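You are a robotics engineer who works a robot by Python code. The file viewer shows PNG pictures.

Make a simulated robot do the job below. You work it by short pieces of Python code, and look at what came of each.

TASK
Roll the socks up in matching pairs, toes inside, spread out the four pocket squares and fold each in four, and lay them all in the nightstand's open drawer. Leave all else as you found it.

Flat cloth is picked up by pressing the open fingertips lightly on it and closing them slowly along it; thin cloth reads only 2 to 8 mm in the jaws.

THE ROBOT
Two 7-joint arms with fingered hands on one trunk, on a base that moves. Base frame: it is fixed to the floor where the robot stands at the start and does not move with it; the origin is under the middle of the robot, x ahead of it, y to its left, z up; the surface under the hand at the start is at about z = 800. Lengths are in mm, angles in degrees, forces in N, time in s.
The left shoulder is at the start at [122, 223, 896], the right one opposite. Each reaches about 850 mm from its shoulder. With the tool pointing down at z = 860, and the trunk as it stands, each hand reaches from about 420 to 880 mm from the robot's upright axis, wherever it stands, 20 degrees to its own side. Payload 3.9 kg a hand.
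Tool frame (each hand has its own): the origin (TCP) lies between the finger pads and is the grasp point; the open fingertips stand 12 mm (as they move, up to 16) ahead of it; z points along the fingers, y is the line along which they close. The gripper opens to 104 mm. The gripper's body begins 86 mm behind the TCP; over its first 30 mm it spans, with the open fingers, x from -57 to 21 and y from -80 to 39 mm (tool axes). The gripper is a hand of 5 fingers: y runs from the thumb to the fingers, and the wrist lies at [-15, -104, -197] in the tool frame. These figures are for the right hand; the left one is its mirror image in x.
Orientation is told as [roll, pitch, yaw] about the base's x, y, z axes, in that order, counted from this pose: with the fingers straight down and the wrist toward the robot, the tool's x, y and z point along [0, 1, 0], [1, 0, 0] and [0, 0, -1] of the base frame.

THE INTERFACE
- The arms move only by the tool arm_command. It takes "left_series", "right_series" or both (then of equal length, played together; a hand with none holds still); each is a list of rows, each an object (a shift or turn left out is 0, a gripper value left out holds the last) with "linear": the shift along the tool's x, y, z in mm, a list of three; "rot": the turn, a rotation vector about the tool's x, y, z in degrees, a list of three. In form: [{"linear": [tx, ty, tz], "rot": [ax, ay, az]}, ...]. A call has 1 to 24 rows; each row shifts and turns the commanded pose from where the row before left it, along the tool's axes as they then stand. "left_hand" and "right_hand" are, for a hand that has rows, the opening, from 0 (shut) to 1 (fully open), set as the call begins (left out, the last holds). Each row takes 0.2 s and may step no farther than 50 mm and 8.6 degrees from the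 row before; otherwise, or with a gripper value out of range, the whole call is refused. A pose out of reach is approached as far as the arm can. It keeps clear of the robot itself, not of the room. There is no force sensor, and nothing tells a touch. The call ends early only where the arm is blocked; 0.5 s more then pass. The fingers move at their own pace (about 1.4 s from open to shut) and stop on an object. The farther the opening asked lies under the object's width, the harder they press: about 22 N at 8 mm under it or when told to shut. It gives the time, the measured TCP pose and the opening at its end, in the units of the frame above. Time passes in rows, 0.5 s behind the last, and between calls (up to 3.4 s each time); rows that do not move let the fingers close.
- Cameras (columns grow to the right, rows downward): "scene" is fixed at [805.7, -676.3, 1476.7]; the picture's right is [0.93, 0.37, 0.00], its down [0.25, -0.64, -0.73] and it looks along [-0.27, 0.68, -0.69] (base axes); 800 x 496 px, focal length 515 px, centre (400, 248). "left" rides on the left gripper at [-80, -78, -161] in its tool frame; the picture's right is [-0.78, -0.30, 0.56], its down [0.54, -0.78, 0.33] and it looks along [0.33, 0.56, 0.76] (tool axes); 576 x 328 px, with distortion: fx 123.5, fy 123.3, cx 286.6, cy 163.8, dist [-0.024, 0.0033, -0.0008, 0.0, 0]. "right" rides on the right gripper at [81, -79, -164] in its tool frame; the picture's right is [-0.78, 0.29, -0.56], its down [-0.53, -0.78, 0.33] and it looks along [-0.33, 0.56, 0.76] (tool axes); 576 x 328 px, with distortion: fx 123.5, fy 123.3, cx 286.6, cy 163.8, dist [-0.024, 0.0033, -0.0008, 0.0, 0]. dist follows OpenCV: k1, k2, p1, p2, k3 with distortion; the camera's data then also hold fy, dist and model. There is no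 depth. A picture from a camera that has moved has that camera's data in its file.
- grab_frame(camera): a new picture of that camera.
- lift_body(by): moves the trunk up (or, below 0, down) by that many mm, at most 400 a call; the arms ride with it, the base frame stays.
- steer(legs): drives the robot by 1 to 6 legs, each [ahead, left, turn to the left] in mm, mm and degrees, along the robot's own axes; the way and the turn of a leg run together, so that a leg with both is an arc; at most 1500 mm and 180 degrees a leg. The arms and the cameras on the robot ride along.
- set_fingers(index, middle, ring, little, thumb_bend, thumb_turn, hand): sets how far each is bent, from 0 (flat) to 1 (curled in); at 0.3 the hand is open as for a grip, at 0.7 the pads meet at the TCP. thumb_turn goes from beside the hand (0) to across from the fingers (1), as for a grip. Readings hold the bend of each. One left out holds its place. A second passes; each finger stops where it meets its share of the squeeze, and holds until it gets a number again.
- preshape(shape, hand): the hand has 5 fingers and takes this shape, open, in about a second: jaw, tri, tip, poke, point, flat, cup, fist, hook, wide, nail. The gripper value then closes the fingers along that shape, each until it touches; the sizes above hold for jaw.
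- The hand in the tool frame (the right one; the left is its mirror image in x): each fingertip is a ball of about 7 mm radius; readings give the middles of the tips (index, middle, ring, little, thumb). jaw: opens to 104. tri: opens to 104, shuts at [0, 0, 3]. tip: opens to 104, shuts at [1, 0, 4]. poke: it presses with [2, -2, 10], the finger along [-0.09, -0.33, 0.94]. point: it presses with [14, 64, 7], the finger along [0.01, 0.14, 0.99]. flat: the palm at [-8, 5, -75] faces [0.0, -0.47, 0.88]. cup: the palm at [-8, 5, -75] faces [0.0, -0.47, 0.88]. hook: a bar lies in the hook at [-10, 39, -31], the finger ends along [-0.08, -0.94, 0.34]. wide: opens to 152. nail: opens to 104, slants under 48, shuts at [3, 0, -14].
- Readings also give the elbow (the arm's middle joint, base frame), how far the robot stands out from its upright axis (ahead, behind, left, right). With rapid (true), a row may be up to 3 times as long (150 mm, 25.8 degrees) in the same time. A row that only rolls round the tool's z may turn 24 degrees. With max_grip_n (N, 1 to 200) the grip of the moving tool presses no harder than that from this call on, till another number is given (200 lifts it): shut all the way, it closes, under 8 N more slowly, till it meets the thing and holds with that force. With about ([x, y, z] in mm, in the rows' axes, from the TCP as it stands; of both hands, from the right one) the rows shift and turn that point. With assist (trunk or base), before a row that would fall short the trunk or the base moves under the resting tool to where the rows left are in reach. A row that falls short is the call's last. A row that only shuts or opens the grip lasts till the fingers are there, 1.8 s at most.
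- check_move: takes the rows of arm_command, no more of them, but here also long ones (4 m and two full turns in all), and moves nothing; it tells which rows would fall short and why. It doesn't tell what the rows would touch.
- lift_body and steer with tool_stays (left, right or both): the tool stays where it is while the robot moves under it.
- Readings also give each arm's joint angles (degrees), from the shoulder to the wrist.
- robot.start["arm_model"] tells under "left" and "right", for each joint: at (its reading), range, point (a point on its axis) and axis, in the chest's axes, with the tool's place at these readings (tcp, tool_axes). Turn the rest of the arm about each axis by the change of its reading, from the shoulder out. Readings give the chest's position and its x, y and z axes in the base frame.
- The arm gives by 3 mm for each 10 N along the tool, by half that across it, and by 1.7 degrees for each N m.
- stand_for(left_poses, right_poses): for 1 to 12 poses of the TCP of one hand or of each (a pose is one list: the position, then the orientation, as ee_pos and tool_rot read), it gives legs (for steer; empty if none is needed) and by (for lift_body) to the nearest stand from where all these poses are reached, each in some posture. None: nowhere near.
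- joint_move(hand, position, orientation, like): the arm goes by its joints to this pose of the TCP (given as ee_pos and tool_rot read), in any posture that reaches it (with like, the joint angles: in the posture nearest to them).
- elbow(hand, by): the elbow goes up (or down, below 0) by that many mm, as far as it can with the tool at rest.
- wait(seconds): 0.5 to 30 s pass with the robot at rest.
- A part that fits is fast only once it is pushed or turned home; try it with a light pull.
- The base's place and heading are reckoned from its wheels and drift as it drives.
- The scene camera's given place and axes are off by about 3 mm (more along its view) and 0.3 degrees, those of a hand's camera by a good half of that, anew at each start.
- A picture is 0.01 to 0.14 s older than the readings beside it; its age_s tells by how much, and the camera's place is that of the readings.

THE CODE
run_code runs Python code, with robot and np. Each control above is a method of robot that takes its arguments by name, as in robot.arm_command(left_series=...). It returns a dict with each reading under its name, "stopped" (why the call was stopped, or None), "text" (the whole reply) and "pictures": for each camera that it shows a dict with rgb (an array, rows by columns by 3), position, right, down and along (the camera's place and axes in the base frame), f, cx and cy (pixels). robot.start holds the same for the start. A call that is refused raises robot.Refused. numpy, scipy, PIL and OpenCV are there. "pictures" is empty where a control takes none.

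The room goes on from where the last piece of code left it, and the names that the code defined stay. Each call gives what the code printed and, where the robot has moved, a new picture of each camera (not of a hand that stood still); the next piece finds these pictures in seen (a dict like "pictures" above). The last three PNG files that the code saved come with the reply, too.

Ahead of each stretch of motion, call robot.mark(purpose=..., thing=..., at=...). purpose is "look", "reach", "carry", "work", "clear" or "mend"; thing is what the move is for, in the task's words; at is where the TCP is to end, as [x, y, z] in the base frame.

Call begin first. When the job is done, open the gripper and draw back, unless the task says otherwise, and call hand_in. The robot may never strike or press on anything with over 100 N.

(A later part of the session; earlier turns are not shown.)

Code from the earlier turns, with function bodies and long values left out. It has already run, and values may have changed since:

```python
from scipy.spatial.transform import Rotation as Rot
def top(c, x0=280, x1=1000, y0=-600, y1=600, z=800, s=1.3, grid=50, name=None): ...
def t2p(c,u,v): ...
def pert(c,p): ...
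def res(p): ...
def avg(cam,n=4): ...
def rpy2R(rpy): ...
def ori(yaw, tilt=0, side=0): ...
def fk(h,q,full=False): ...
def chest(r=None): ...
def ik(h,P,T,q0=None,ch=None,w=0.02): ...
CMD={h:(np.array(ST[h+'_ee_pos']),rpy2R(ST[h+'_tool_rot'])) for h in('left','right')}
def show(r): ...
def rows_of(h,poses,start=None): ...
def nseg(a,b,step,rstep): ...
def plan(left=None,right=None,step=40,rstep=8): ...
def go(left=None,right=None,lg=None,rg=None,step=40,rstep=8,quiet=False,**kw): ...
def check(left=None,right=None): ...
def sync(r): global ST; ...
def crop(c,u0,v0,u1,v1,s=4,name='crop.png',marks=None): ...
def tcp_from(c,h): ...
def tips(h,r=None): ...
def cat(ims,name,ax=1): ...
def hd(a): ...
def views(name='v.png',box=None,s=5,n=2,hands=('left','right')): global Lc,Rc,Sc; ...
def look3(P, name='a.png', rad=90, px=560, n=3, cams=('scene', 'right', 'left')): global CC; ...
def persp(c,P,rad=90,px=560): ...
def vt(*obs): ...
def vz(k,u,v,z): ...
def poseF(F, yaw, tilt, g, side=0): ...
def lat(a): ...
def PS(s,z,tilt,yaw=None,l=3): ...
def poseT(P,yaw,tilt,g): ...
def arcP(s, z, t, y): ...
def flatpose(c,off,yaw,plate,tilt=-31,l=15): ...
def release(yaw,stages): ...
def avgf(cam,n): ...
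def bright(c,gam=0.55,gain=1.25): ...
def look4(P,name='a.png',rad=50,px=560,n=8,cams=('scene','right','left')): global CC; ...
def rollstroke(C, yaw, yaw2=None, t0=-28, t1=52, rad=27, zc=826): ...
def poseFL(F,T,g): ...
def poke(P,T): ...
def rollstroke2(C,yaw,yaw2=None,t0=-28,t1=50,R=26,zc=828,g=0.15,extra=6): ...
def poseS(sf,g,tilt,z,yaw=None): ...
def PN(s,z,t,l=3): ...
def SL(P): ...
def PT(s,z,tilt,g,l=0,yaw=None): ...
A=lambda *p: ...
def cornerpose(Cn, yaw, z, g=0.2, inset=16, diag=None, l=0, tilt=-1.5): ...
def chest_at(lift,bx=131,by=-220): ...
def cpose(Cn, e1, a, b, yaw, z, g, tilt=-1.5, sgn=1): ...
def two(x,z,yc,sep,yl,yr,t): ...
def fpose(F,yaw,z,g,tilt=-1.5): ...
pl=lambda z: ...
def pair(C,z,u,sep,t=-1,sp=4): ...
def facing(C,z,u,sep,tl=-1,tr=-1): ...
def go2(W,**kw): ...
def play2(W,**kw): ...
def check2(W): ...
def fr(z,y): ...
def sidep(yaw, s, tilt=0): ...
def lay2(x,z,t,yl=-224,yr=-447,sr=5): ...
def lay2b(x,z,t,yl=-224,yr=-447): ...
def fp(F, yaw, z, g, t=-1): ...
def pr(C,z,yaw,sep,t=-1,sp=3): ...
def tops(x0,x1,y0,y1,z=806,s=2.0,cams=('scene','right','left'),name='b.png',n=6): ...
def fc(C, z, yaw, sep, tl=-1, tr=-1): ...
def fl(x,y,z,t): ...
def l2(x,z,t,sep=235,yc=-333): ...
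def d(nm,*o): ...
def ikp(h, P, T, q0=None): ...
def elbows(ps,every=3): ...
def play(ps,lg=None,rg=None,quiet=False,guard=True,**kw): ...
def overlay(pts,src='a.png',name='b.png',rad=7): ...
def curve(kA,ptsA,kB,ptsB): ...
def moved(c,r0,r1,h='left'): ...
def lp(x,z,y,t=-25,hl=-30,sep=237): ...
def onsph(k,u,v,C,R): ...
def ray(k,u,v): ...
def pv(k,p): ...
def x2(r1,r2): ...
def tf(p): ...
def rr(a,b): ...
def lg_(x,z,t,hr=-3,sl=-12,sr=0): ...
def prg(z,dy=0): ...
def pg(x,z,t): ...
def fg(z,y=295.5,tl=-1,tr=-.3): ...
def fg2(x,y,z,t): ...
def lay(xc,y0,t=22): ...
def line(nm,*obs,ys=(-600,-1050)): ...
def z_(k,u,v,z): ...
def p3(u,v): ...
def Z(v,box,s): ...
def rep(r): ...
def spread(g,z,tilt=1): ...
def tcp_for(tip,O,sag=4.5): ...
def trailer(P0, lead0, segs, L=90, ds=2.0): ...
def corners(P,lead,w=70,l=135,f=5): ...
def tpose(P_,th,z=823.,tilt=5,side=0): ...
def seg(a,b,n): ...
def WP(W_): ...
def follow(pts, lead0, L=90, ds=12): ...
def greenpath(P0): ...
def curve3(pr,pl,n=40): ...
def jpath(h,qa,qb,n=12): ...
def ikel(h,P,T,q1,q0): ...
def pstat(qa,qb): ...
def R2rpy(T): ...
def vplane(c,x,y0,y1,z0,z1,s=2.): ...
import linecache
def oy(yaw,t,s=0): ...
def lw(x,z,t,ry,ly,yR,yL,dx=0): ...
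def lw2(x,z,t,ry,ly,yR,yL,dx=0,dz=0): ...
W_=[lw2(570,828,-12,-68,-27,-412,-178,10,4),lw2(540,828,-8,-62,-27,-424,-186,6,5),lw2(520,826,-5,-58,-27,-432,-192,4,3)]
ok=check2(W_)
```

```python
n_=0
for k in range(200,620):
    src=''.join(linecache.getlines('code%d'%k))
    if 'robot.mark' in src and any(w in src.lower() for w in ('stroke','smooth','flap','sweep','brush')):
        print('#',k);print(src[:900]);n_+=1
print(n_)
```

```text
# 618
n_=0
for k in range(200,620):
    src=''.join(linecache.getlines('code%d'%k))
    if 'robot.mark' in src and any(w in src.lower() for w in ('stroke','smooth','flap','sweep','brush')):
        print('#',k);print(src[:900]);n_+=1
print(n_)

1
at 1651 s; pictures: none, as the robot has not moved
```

```python
import re
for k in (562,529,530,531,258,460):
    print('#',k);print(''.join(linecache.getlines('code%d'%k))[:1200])
look4(A(690,-385,812),'a.png',rad=60,px=620,n=12)
```

```text
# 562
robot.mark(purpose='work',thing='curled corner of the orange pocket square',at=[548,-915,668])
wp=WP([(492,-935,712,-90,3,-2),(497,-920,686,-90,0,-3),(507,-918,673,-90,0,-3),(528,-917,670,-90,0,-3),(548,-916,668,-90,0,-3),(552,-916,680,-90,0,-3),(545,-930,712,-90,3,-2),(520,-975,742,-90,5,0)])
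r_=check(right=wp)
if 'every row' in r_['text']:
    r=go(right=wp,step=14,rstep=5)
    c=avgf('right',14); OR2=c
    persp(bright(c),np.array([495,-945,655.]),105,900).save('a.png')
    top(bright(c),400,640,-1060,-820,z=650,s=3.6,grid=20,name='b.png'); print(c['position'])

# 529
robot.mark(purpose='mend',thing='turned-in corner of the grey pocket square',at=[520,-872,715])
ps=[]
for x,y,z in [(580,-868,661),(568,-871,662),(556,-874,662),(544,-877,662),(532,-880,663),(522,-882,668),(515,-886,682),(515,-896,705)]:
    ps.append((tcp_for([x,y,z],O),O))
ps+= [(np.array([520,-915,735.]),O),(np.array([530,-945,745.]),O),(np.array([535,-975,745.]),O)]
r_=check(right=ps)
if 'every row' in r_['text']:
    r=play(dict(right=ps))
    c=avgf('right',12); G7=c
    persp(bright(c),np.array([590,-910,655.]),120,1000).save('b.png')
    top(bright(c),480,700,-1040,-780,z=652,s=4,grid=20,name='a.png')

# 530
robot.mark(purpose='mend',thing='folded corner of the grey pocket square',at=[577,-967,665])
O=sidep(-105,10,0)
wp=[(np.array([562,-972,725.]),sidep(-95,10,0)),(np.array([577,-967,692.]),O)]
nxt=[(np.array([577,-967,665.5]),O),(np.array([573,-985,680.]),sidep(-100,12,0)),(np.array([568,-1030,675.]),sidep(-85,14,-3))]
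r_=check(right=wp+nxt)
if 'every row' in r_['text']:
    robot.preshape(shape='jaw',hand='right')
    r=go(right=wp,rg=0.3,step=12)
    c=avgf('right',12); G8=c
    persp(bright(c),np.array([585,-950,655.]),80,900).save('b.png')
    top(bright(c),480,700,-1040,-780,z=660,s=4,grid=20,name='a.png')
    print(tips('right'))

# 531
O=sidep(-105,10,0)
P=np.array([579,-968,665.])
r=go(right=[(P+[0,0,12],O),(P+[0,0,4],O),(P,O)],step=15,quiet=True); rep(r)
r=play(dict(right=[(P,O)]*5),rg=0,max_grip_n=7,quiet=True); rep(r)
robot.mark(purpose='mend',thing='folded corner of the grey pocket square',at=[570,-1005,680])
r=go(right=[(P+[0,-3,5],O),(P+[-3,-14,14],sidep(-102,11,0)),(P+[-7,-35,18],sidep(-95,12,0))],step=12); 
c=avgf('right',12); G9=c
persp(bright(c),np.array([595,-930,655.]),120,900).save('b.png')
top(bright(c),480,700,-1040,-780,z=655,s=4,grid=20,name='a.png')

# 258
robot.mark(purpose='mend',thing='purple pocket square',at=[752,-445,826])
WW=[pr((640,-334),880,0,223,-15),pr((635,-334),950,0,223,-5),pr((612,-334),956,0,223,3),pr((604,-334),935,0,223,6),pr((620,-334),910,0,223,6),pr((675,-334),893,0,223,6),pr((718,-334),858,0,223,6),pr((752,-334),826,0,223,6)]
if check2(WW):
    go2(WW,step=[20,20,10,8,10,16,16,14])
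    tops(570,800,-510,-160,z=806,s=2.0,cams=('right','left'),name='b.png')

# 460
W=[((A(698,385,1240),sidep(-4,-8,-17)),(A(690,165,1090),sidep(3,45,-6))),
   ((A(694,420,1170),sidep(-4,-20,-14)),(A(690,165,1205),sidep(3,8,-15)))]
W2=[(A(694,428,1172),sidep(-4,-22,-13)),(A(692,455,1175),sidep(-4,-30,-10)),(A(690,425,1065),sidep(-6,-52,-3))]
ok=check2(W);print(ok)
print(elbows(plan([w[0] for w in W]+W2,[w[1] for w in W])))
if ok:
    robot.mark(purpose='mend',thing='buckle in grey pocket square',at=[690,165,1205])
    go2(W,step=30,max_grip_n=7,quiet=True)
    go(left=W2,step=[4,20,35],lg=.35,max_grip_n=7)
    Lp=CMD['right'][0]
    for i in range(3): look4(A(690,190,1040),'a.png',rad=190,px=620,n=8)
at 1651 s; pictures: a.png
```

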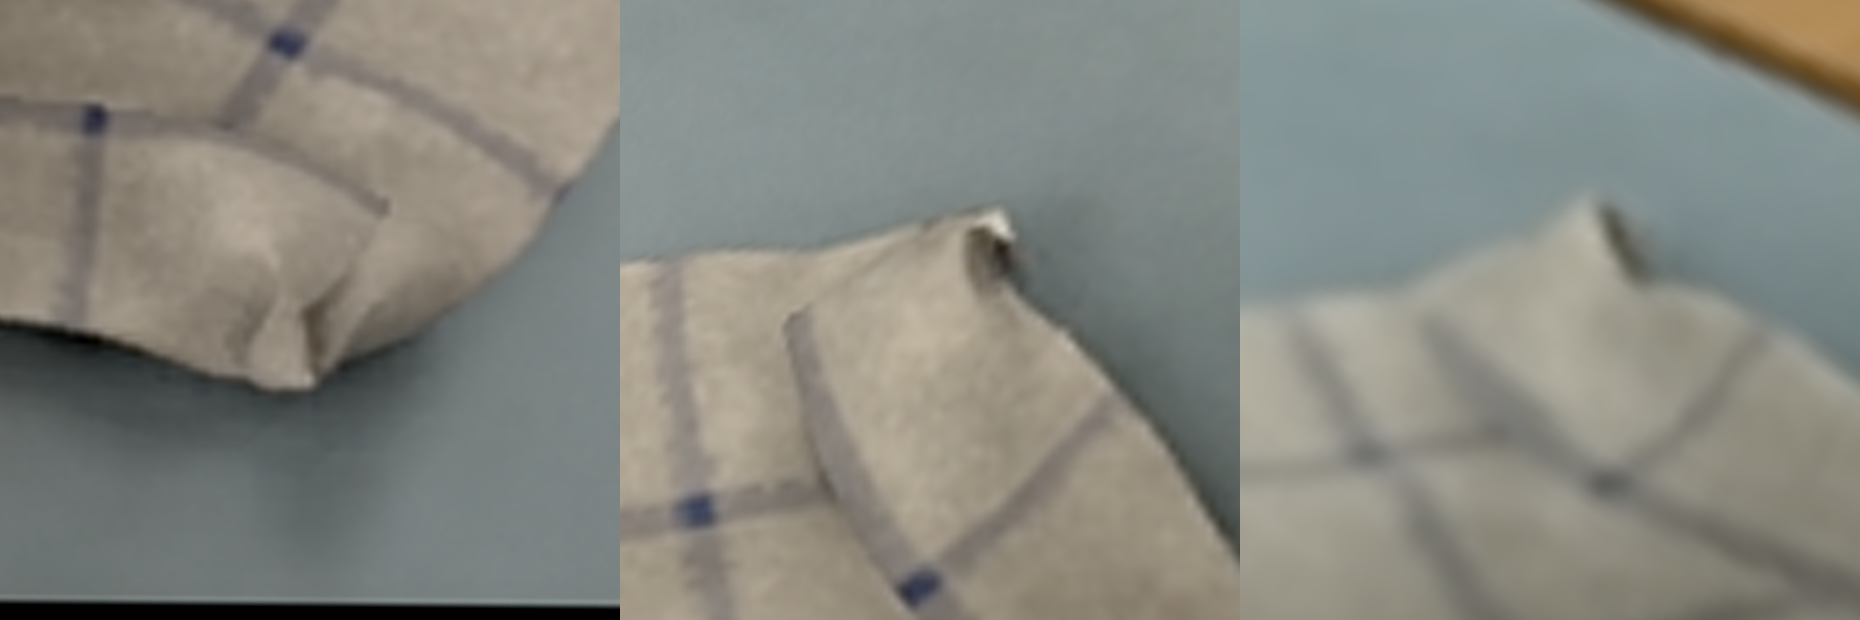

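```python
for nm,o in dict(tip=(('scene',312,385),('right',1003,212)),L4=(('scene',385,208),('right',795,316)),mk=(('scene',95,118),('right',918,588)),main=(('scene',287,45),('right',697,510)),foldstripe=(('scene',68,320),('right',1112,405)),hemmid=(('scene',235,128),('right',828,488))).items(): print(nm,vt(*o))
print(tips('right').round(1)); print(tips('left').round(1))
look4(A(515,-410,818),'a.png',rad=60,px=620,n=12)
```

```text
tip (array([ 698.3, -404.2,  823.6]), [0.3, 0.3])
L4 (array([ 696. , -360. ,  814.7]), [0.3, 0.3])
mk (array([ 635.1, -360.8,  811.4]), [0.8, 0.8])
main (array([ 663.9, -331.4,  810.9]), [0.3, 0.3])
foldstripe (array([ 650.4, -405.2,  818.2]), [2.3, 2.3])
hemmid (array([ 660.7, -353. ,  810. ]), [0.6, 0.6])
[[ 529.  -431.9  820.4]
 [ 510.8 -435.1  823.3]
 [ 499.4 -446.3  825.1]
 [ 486.9 -455.6  836.5]
 [ 520.  -425.9  822.7]]
[[ 518.1 -200.4  823.7]
 [ 525.1 -184.1  821.6]
 [ 530.5 -170.2  823.9]
 [ 537.7 -153.9  835.7]
 [ 512.6 -189.   821.2]]
at 1651 s; pictures: a.png
```

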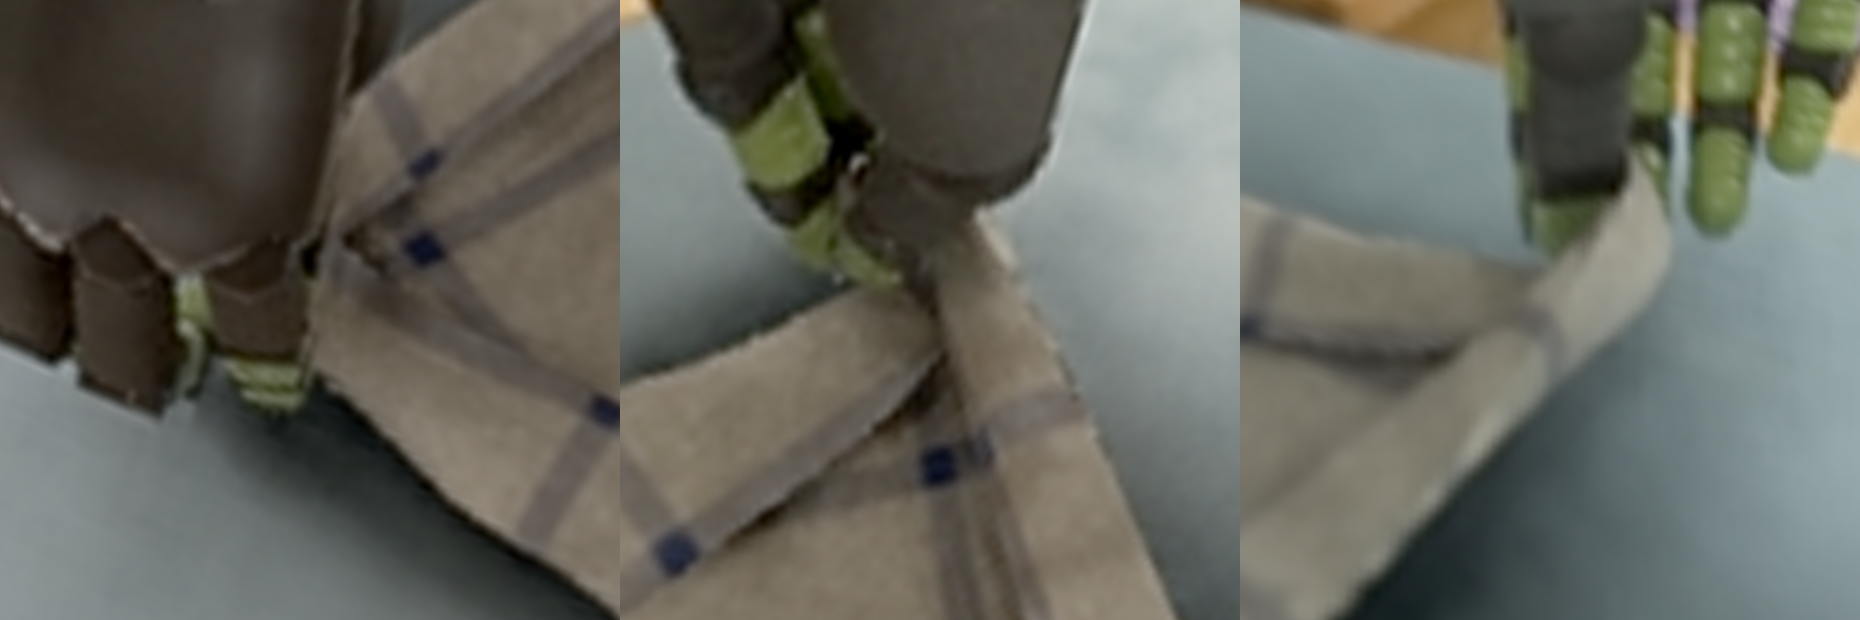

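```python
PR,TR=CMD['right']
rel=[(-2,-3,-1,-58),(-7,-9,-2,-57),(-14,-18,-3,-55),(-22,-28,-3,-53),(-29,-37,-1,-51),(-32,-43,10,-50),(-26,-42,30,-51)]
ps_=[(PR+A(a,b,c_),oy(yw,-1)) for a,b,c_,yw in rel]
W_=[(A(560,-450,880),oy(-62,0)),(A(640,-395,875),oy(-80,0)),(A(676,-370,850),oy(-87,0))]
r=check(right=ps_+W_+[(A(678,-368,819),oy(-87,0)),(A(680,-475,819),oy(-87,0))])
if 'every row' in r['text']:
    robot.mark(purpose='clear',thing='grey pocket square: right corner',at=ps_[-1][0].round().tolist())
    play(dict(right=ps_),rg=.3,max_grip_n=7,quiet=True)
    robot.mark(purpose='mend',thing='turned-in margin of the grey pocket square',at=[676,-370,850])
    go(right=W_,rg=0.0,step=35,max_grip_n=7)
    Sx=bright(avgf('scene',8));a=top(Sx,450,830,-510,-130,z=805,s=2.2,grid=20)
    b=top(bright(avgf('right',8)),450,830,-510,-130,z=805,s=2.2,grid=20);cat([a,b],'a.png')
    top(bright(avgf('left',8)),450,830,-510,-130,z=805,s=2.2,grid=20,name='b.png')
```

```text
every row is in reach
right fingertips at the last pose, as now bent (base frame): [[684.0, -480.0, 810.0], [667.0, -474.0, 812.0], [651.0, -478.0, 815.0], [636.0, -480.0, 827.0], [680.0, -471.0, 812.0]]
t 1656.0 stopped None
left [519.8, -191.8, 826.8] [-4.7, -8.1, -27.0] w 0.0 err [-0.2  0.2  0.8] bend [0.7, 0.71, 0.72, 0.72, 0.7, 1.0] q [80, 45, -96, 136, 28, -66, 77]
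right [674.7, -371.9, 846.4] [-0.3, 0.5, -86.7] w 0.0 err [-1.3 -1.9 -3.6] bend [0.7, 0.71, 0.71, 0.71, 0.7, 1.0] q [104, 10, -114, 74, 85, -102, 147]
at 1659 s; pictures: scene, right, a.png, b.png
```

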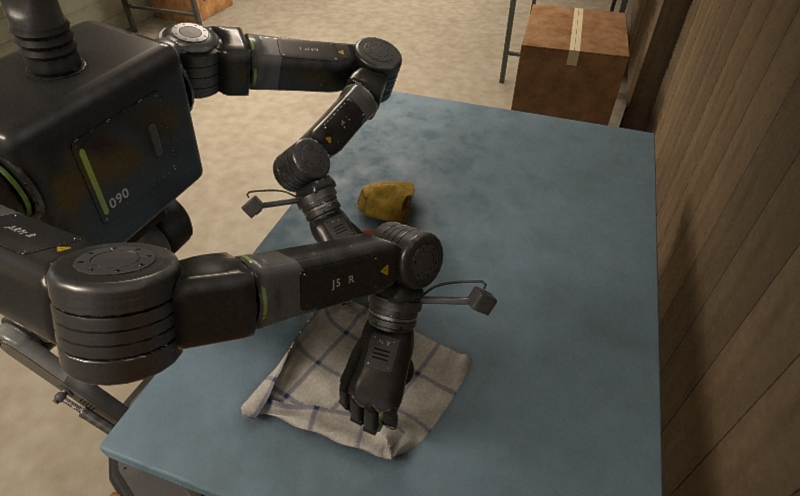

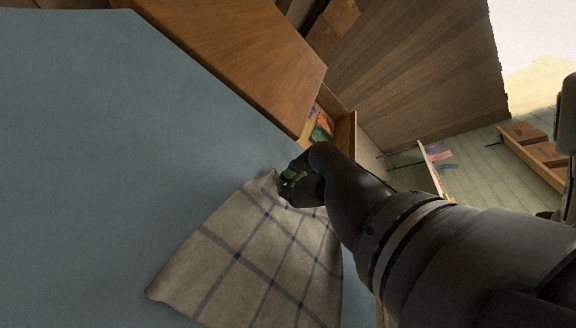

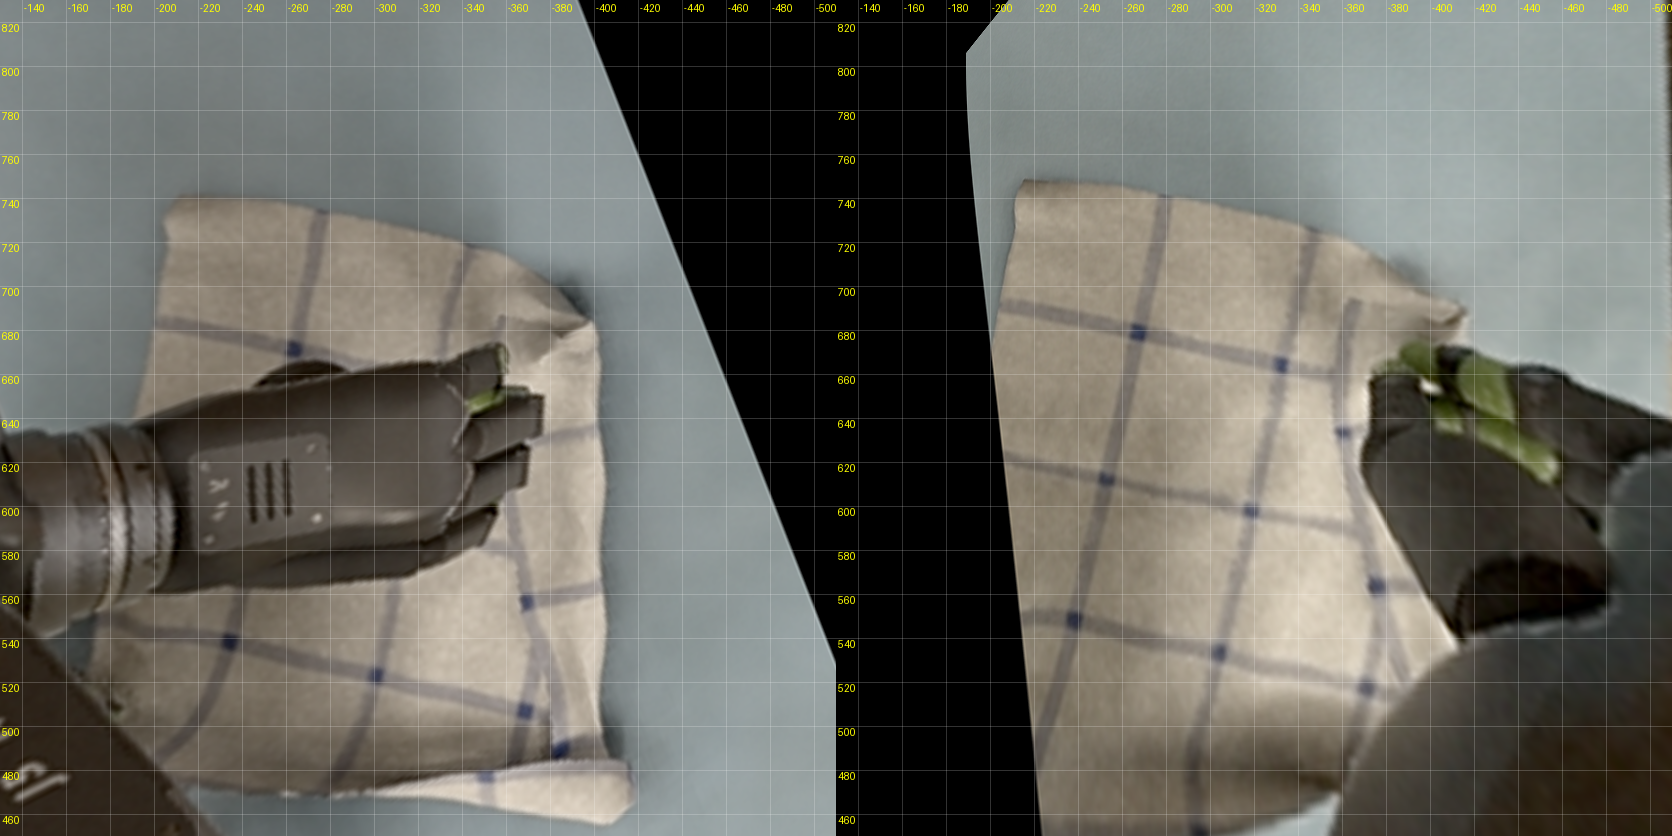

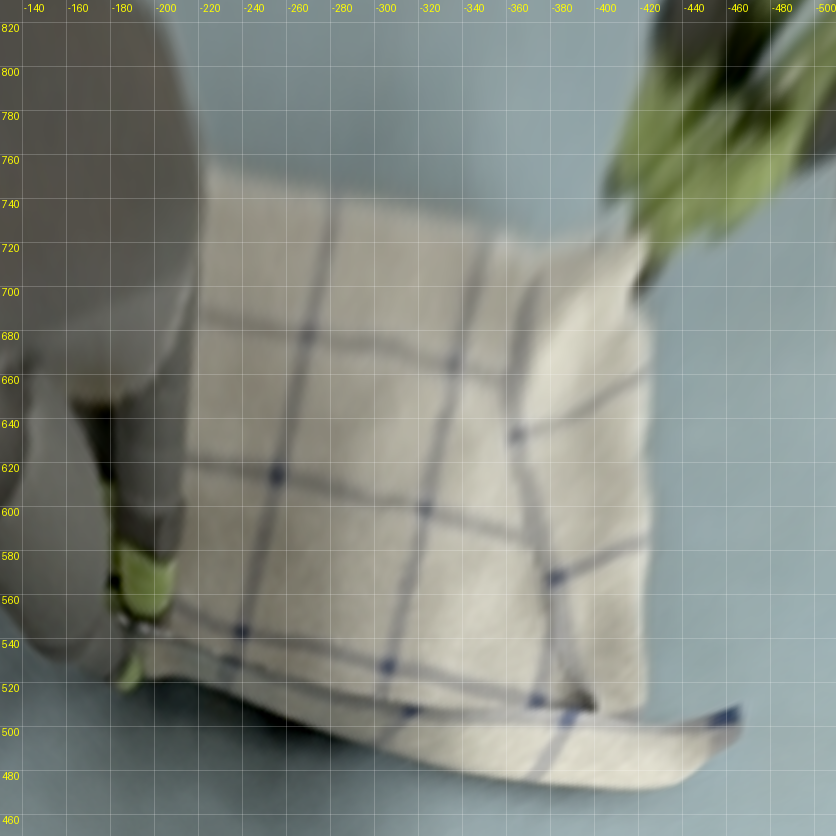

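```python
O=oy(-87,0)
W_=[(A(675,-368,829),O),(A(675,-368,819.3),O),(A(677,-425,819.3),O)]
robot.mark(purpose='mend',thing='turned-in margin of the grey pocket square',at=[680,-478,819])
go(right=W_,step=[12,5,12],max_grip_n=7)
Sx=bright(avgf('scene',6));a=top(Sx,450,830,-510,-130,z=805,s=2.2,grid=20)
b=top(bright(avgf('right',6)),450,830,-510,-130,z=805,s=2.2,grid=20);cat([a,b],'a.png')
top(bright(avgf('left',6)),450,830,-510,-130,z=805,s=2.2,grid=20,name='b.png')
```

```text
t 1661.8 stopped None
left [519.8, -192.1, 826.9] [-4.6, -8.1, -27.0] w 0.0 err [-0.2 -0.1  0.9] bend [0.7, 0.71, 0.72, 0.72, 0.7, 1.0] q [80, 45, -96, 136, 28, -66, 77]
right [675.2, -426.7, 816.1] [-0.3, 0.6, -86.7] w 0.0 err [-1.8 -1.7 -3.2] bend [0.7, 0.71, 0.72, 0.72, 0.7, 1.0] q [102, 17, -117, 78, 81, -98, 146]
at 1662 s; pictures: scene, right, a.png, b.png
```

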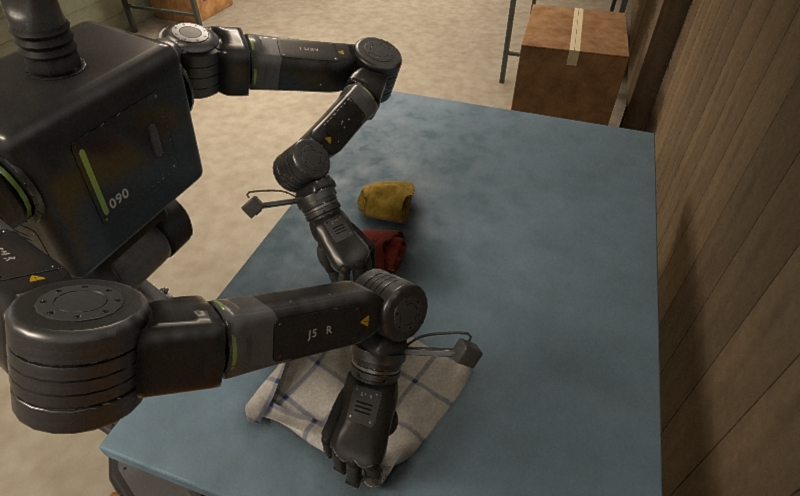

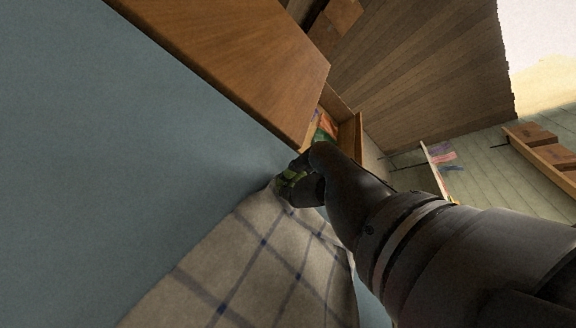

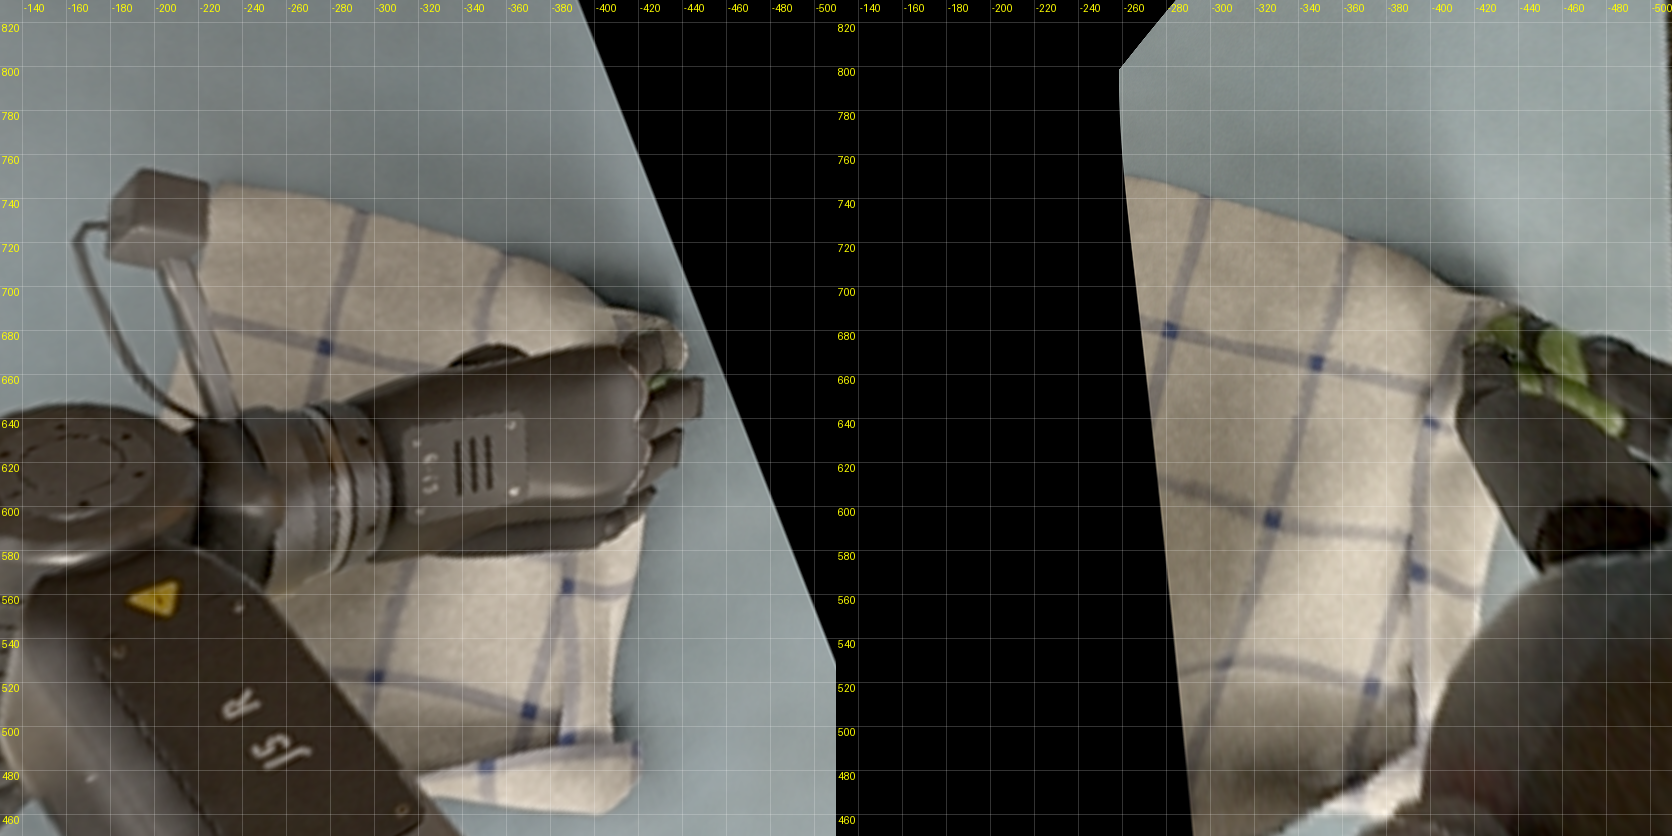

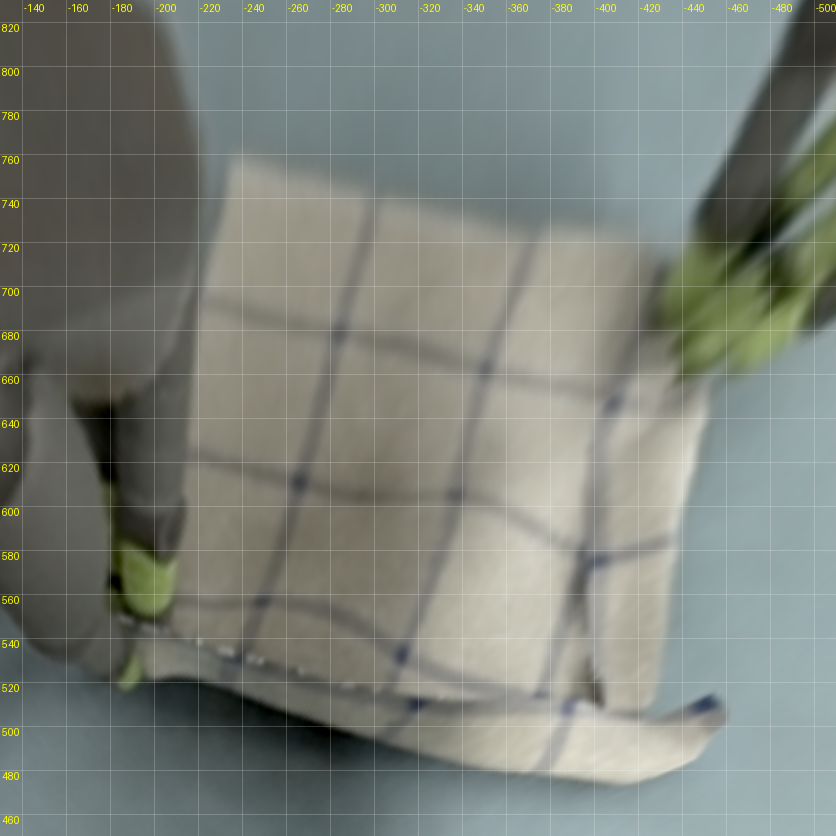

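```python
W_=[(A(688,-460,819.3),O),(A(700,-492,819.3),O),(A(702,-499,832),O),(A(660,-480,880),oy(-87,0))]
r=check(right=W_)
if 'every row' in r['text']:
    go(right=W_,step=[12,12,10,35],max_grip_n=7)
    Sx=bright(avgf('scene',6));a=top(Sx,450,830,-530,-150,z=805,s=2.2,grid=20)
    b=top(bright(avgf('right',6)),450,830,-530,-150,z=805,s=2.2,grid=20);cat([a,b],'a.png')
    top(bright(avgf('left',6)),450,830,-530,-150,z=805,s=2.2,grid=20,name='b.png')
```

```text
every row is in reach
right fingertips at the last pose, as now bent (base frame): [[665.0, -487.0, 872.0], [648.0, -486.0, 873.0], [632.0, -483.0, 876.0], [616.0, -486.0, 888.0], [658.0, -478.0, 874.0]]
t 1665.0 stopped None
left [519.9, -192.1, 826.6] [-4.7, -8.0, -27.0] w 0.0 err [-0.1 -0.1  0.6] bend [0.7, 0.71, 0.72, 0.72, 0.7, 1.0] q [80, 45, -96, 136, 28, -66, 77]
right [659.2, -482.9, 875.9] [-0.1, 0.5, -87.2] w 0.0 err [-0.8 -2.9 -4.1] bend [0.7, 0.71, 0.71, 0.71, 0.7, 1.0] q [110, 28, -116, 89, 82, -101, 144]
at 1665 s; pictures: scene, right, a.png, b.png
```

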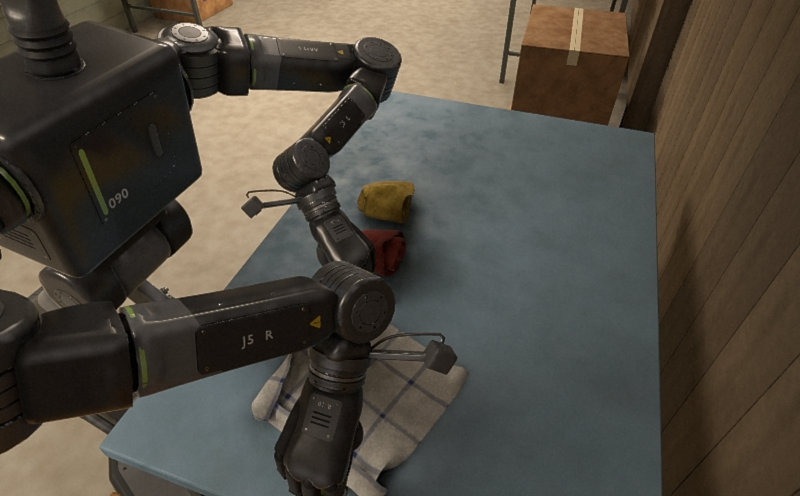

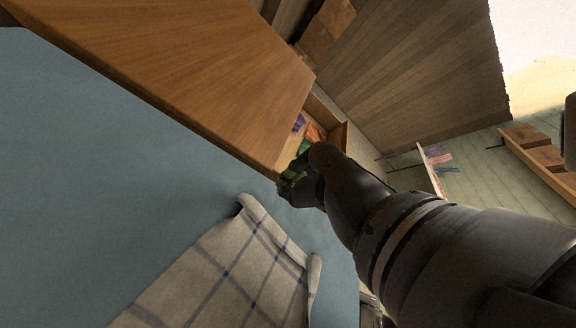

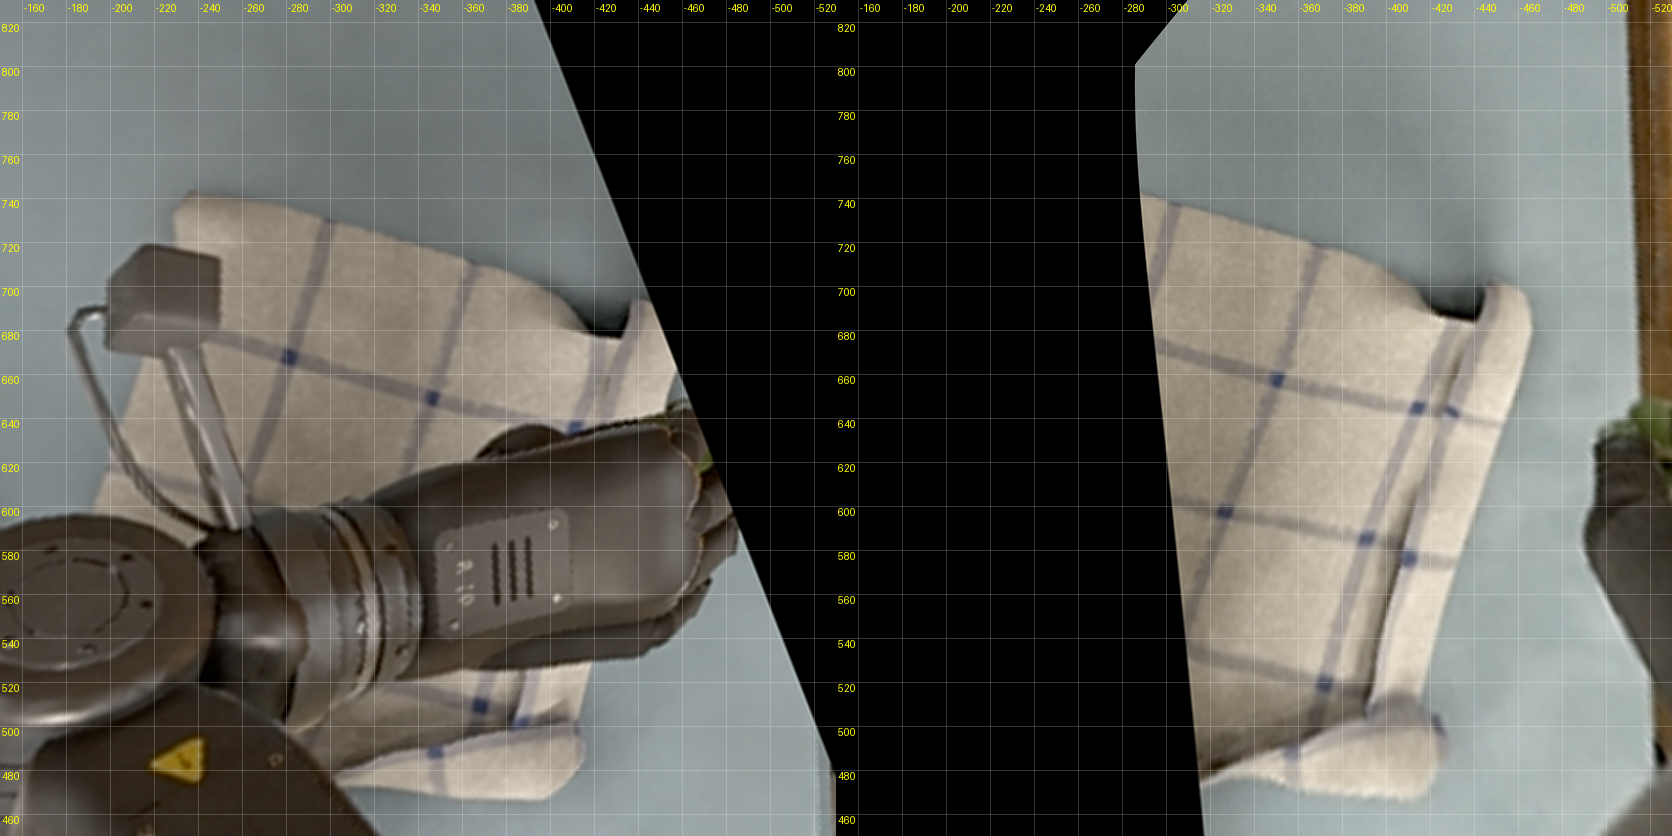

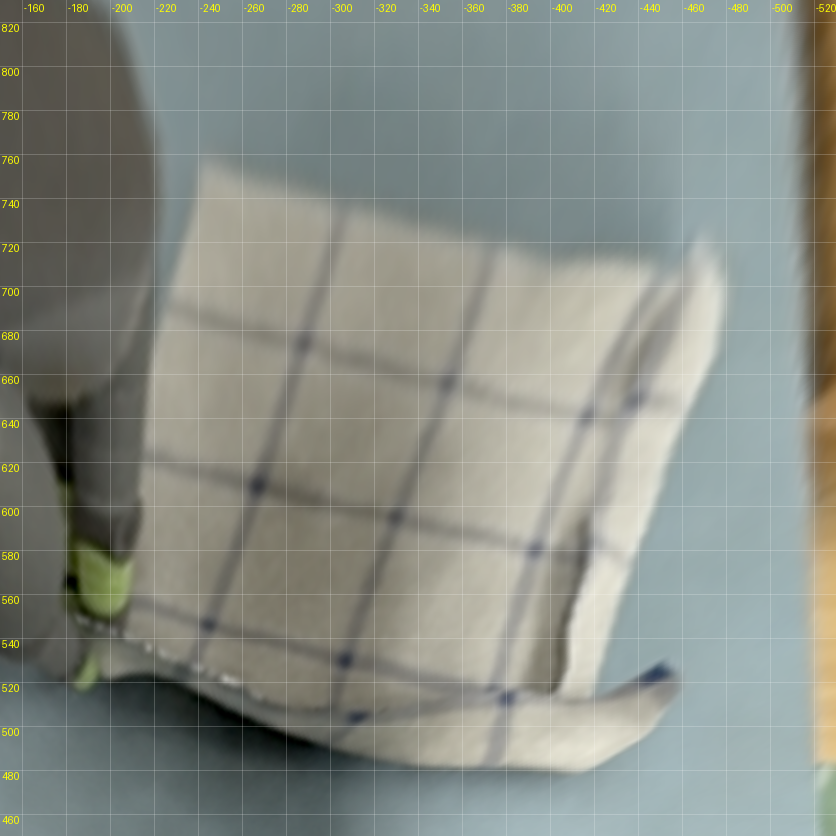

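```python
look4(A(495,-408,815),'a.png',rad=50,px=620,n=16)
look4(A(660,-440,812),'b.png',rad=65,px=620,n=16,cams=('right','left'))
look4(A(495,-408,815),'a.png',rad=50,px=620,n=16)
```

```text
at 1665 s; pictures: b.png, a.png
```

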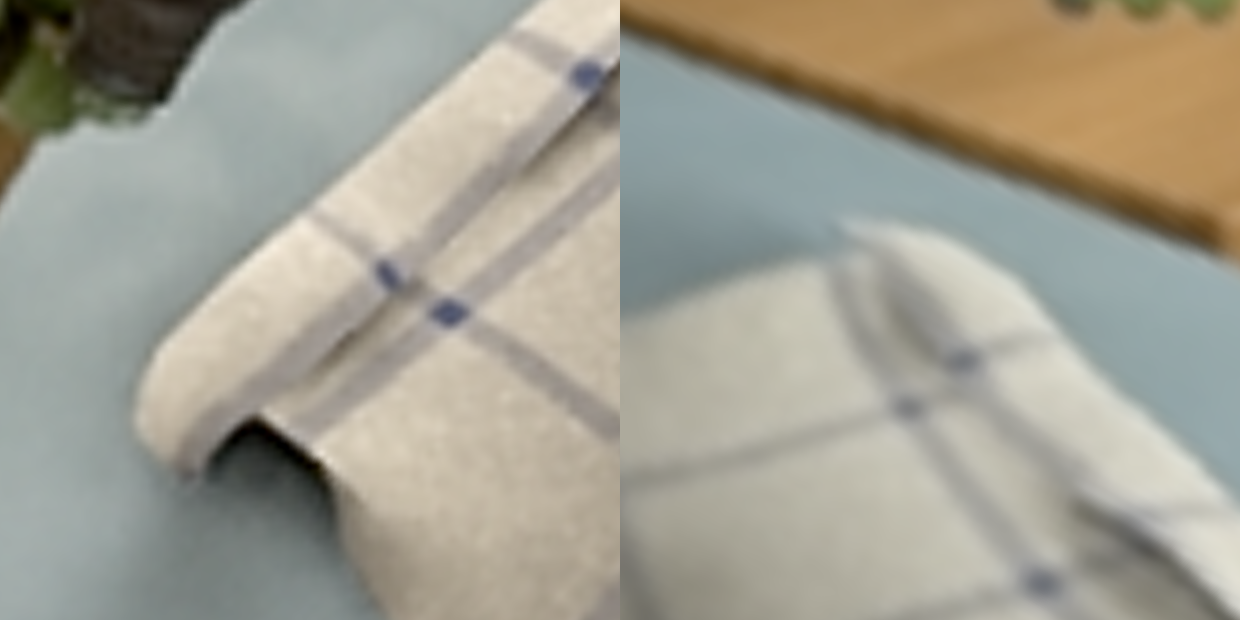

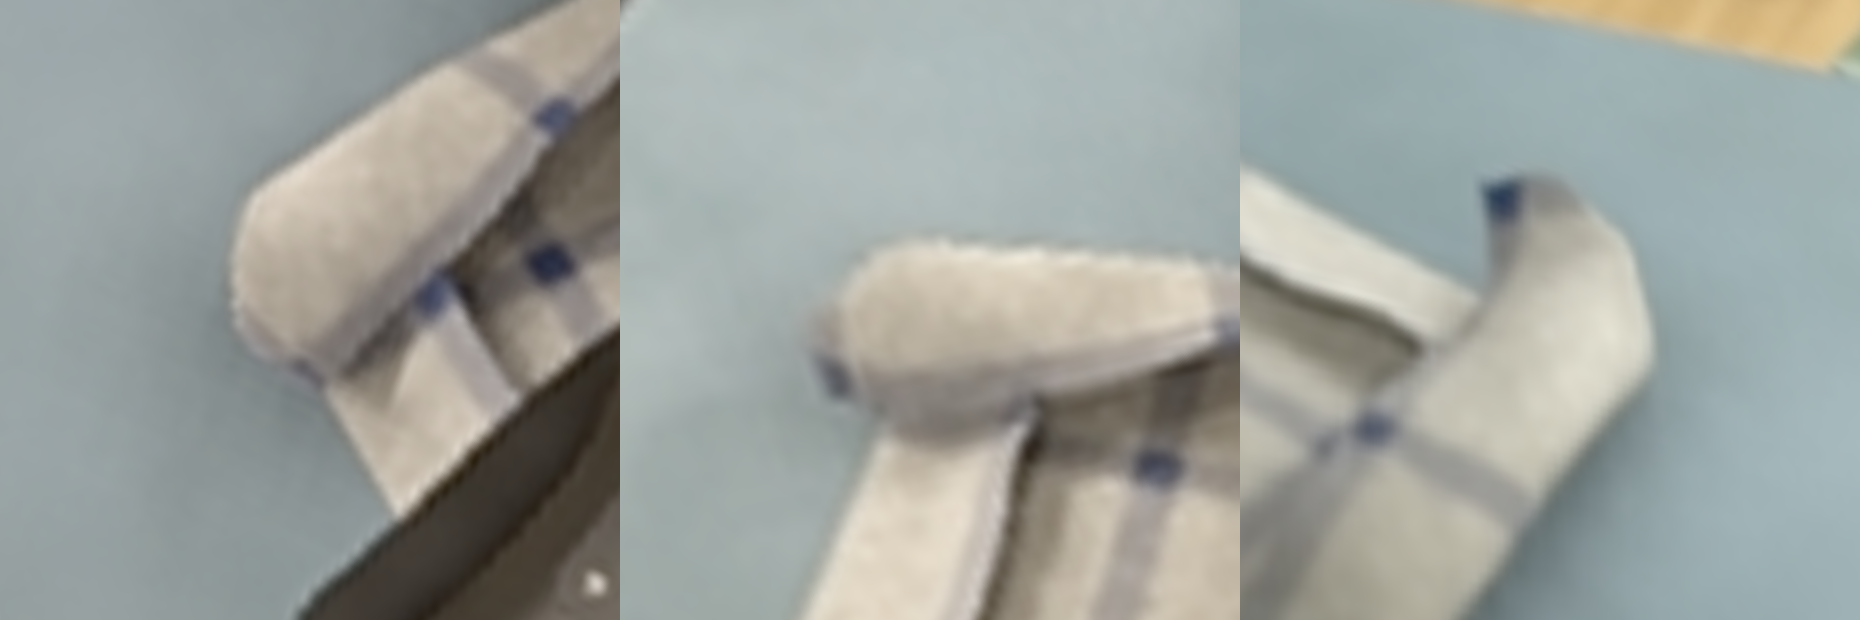

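```python
for nm,o in dict(ear=(('scene',307,373),('right',832,375),('left',1500,197)),earRL=(('right',832,375),('left',1500,197)),A1=(('right',1230,328),('left',1375,428)),A1s=(('scene',555,117),('left',1375,428)),X33=(('right',1158,467),('left',1325,442)),X33s=(('scene',550,263),('right',1158,467)),B1=(('scene',430,297),('right',1020,410)),Bh=(('right',1025,430),('left',1422,350)),Bh2=(('right',985,600),('left',1290,275))).items(): print(nm,vt(*o))
look4(A(580,-410,812),'a.png',rad=120,px=900,n=16,cams=('right','left'))
```

```text
ear (array([ 511.3, -421.6,  822.6]), [4.2, 4.7, 1.5])
earRL (array([ 513.5, -423.9,  820.5]), [2.1, 2.1])
A1 (array([ 502.6, -362.4,  821.1]), [1.9, 1.9])
A1s (array([ 498.5, -358.7,  827. ]), [0.1, 0.1])
X33 (array([ 518.1, -372.8,  805.1]), [1.3, 1.3])
X33s (array([ 508.4, -368. ,  797.3]), [3.7, 3.7])
B1 (array([ 504.1, -390.8,  805.4]), [3.6, 3.6])
Bh (array([ 513.2, -394.2,  808.8]), [2.2, 2.2])
Bh2 (array([ 544.8, -401.7,  807.9]), [4.2, 4.2])
at 1665 s; pictures: a.png
```

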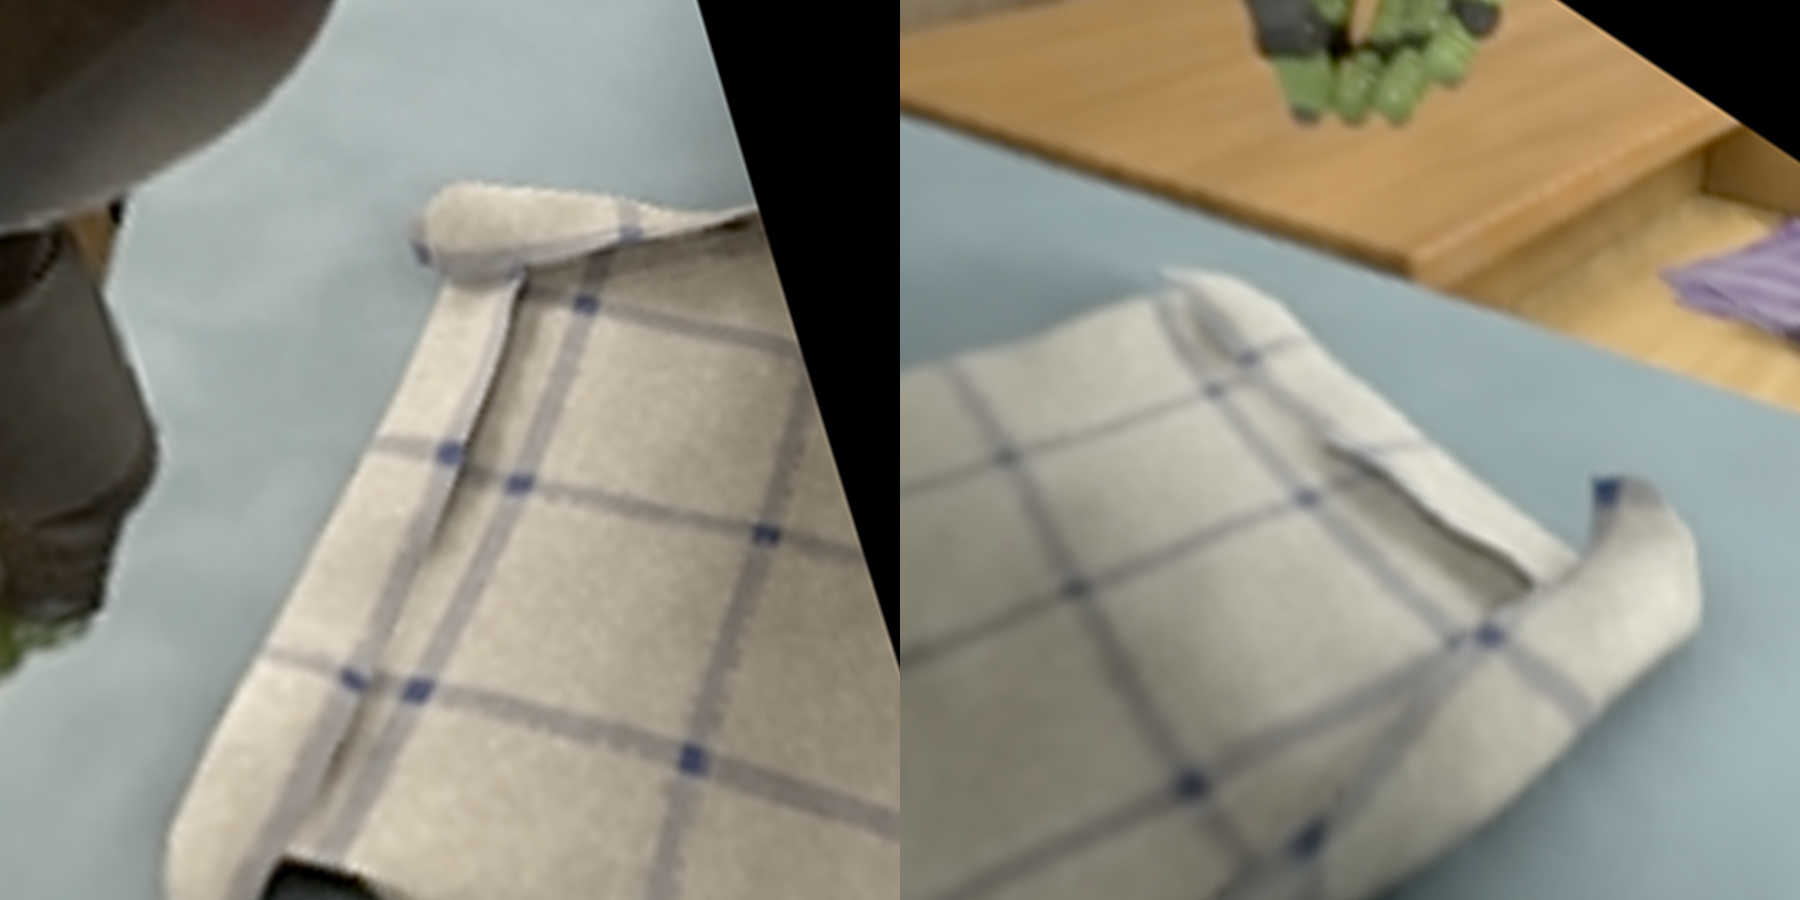

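```python
PL,TL=CMD['left']
rel=[(-1,0,0),(-4,1,1),(-10,3,2),(-17,5,5),(-25,7,11),(-31,8,22),(-30,8,42),(-20,6,66)]
Lr=[(PL+A(*o),TL) for o in rel]
O2=oy(-19,0)
Rr=seg(CMD['right'],(A(535,-366,858),oy(-24,0)),8)
W1=list(zip(Lr,Rr))
W2=[(A(531,-362,835),O2),(A(530,-362,820.5),O2),(A(440,-338,820.5),O2),(A(434,-337,835),O2),(A(440,-350,865),O2)]
ok=check2(W1); r=check(right=Rr+W2); print(elbows(dict(left=Lr,right=Rr)))
if ok and 'every row' in r['text']:
    robot.mark(purpose='mend',thing='turned-up near hem of the grey pocket square',at=[440,-338,820])
    play2(W1,lg=.24,max_grip_n=7,quiet=True)
    go(right=W2,step=[14,8,14,12,25],max_grip_n=7)
    Sx=bright(avgf('scene',6));a=top(Sx,400,780,-520,-140,z=805,s=2.2,grid=20)
    b=top(bright(avgf('right',6)),400,780,-520,-140,z=805,s=2.2,grid=20);cat([a,b],'a.png')
    top(bright(avgf('left',6)),400,780,-520,-140,z=805,s=2.2,grid=20,name='b.png')
```

```text
every row is in reach
left fingertips at the last pose, as now bent (base frame): [[498.0, -192.0, 889.0], [507.0, -178.0, 887.0], [512.0, -162.0, 889.0], [520.0, -147.0, 901.0], [494.0, -181.0, 887.0]]
right fingertips at the last pose, as now bent (base frame): [[540.0, -365.0, 851.0], [532.0, -379.0, 852.0], [525.0, -394.0, 855.0], [521.0, -410.0, 867.0], [530.0, -366.0, 853.0]]
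right hand would fall short: row 12, 13 (row 12: joint 4 at its end (1 is at the shoulder); short by 9.0 mm and 0.0 degrees; the last pose is in reach with the trunk moved by 50.0 mm; with assist the robot looks for a place from which the rows are in reach)
right fingertips at the last pose, as now bent (base frame): [[445.0, -348.0, 858.0], [438.0, -363.0, 859.0], [432.0, -379.0, 862.0], [430.0, -395.0, 874.0], [435.0, -351.0, 860.0]]
{'left': array([[ 397.,  198., 1004.],
       [ 389.,  203.,  998.],
       [ 399.,  206., 1031.],
       [ 408.,  204., 1060.]]), 'right': array([[ 453., -599., 1188.],
       [ 447., -614., 1183.],
       [ 447., -620., 1168.],
       [ 448., -621., 1161.]])}
at 1665 s; pictures: scene
```

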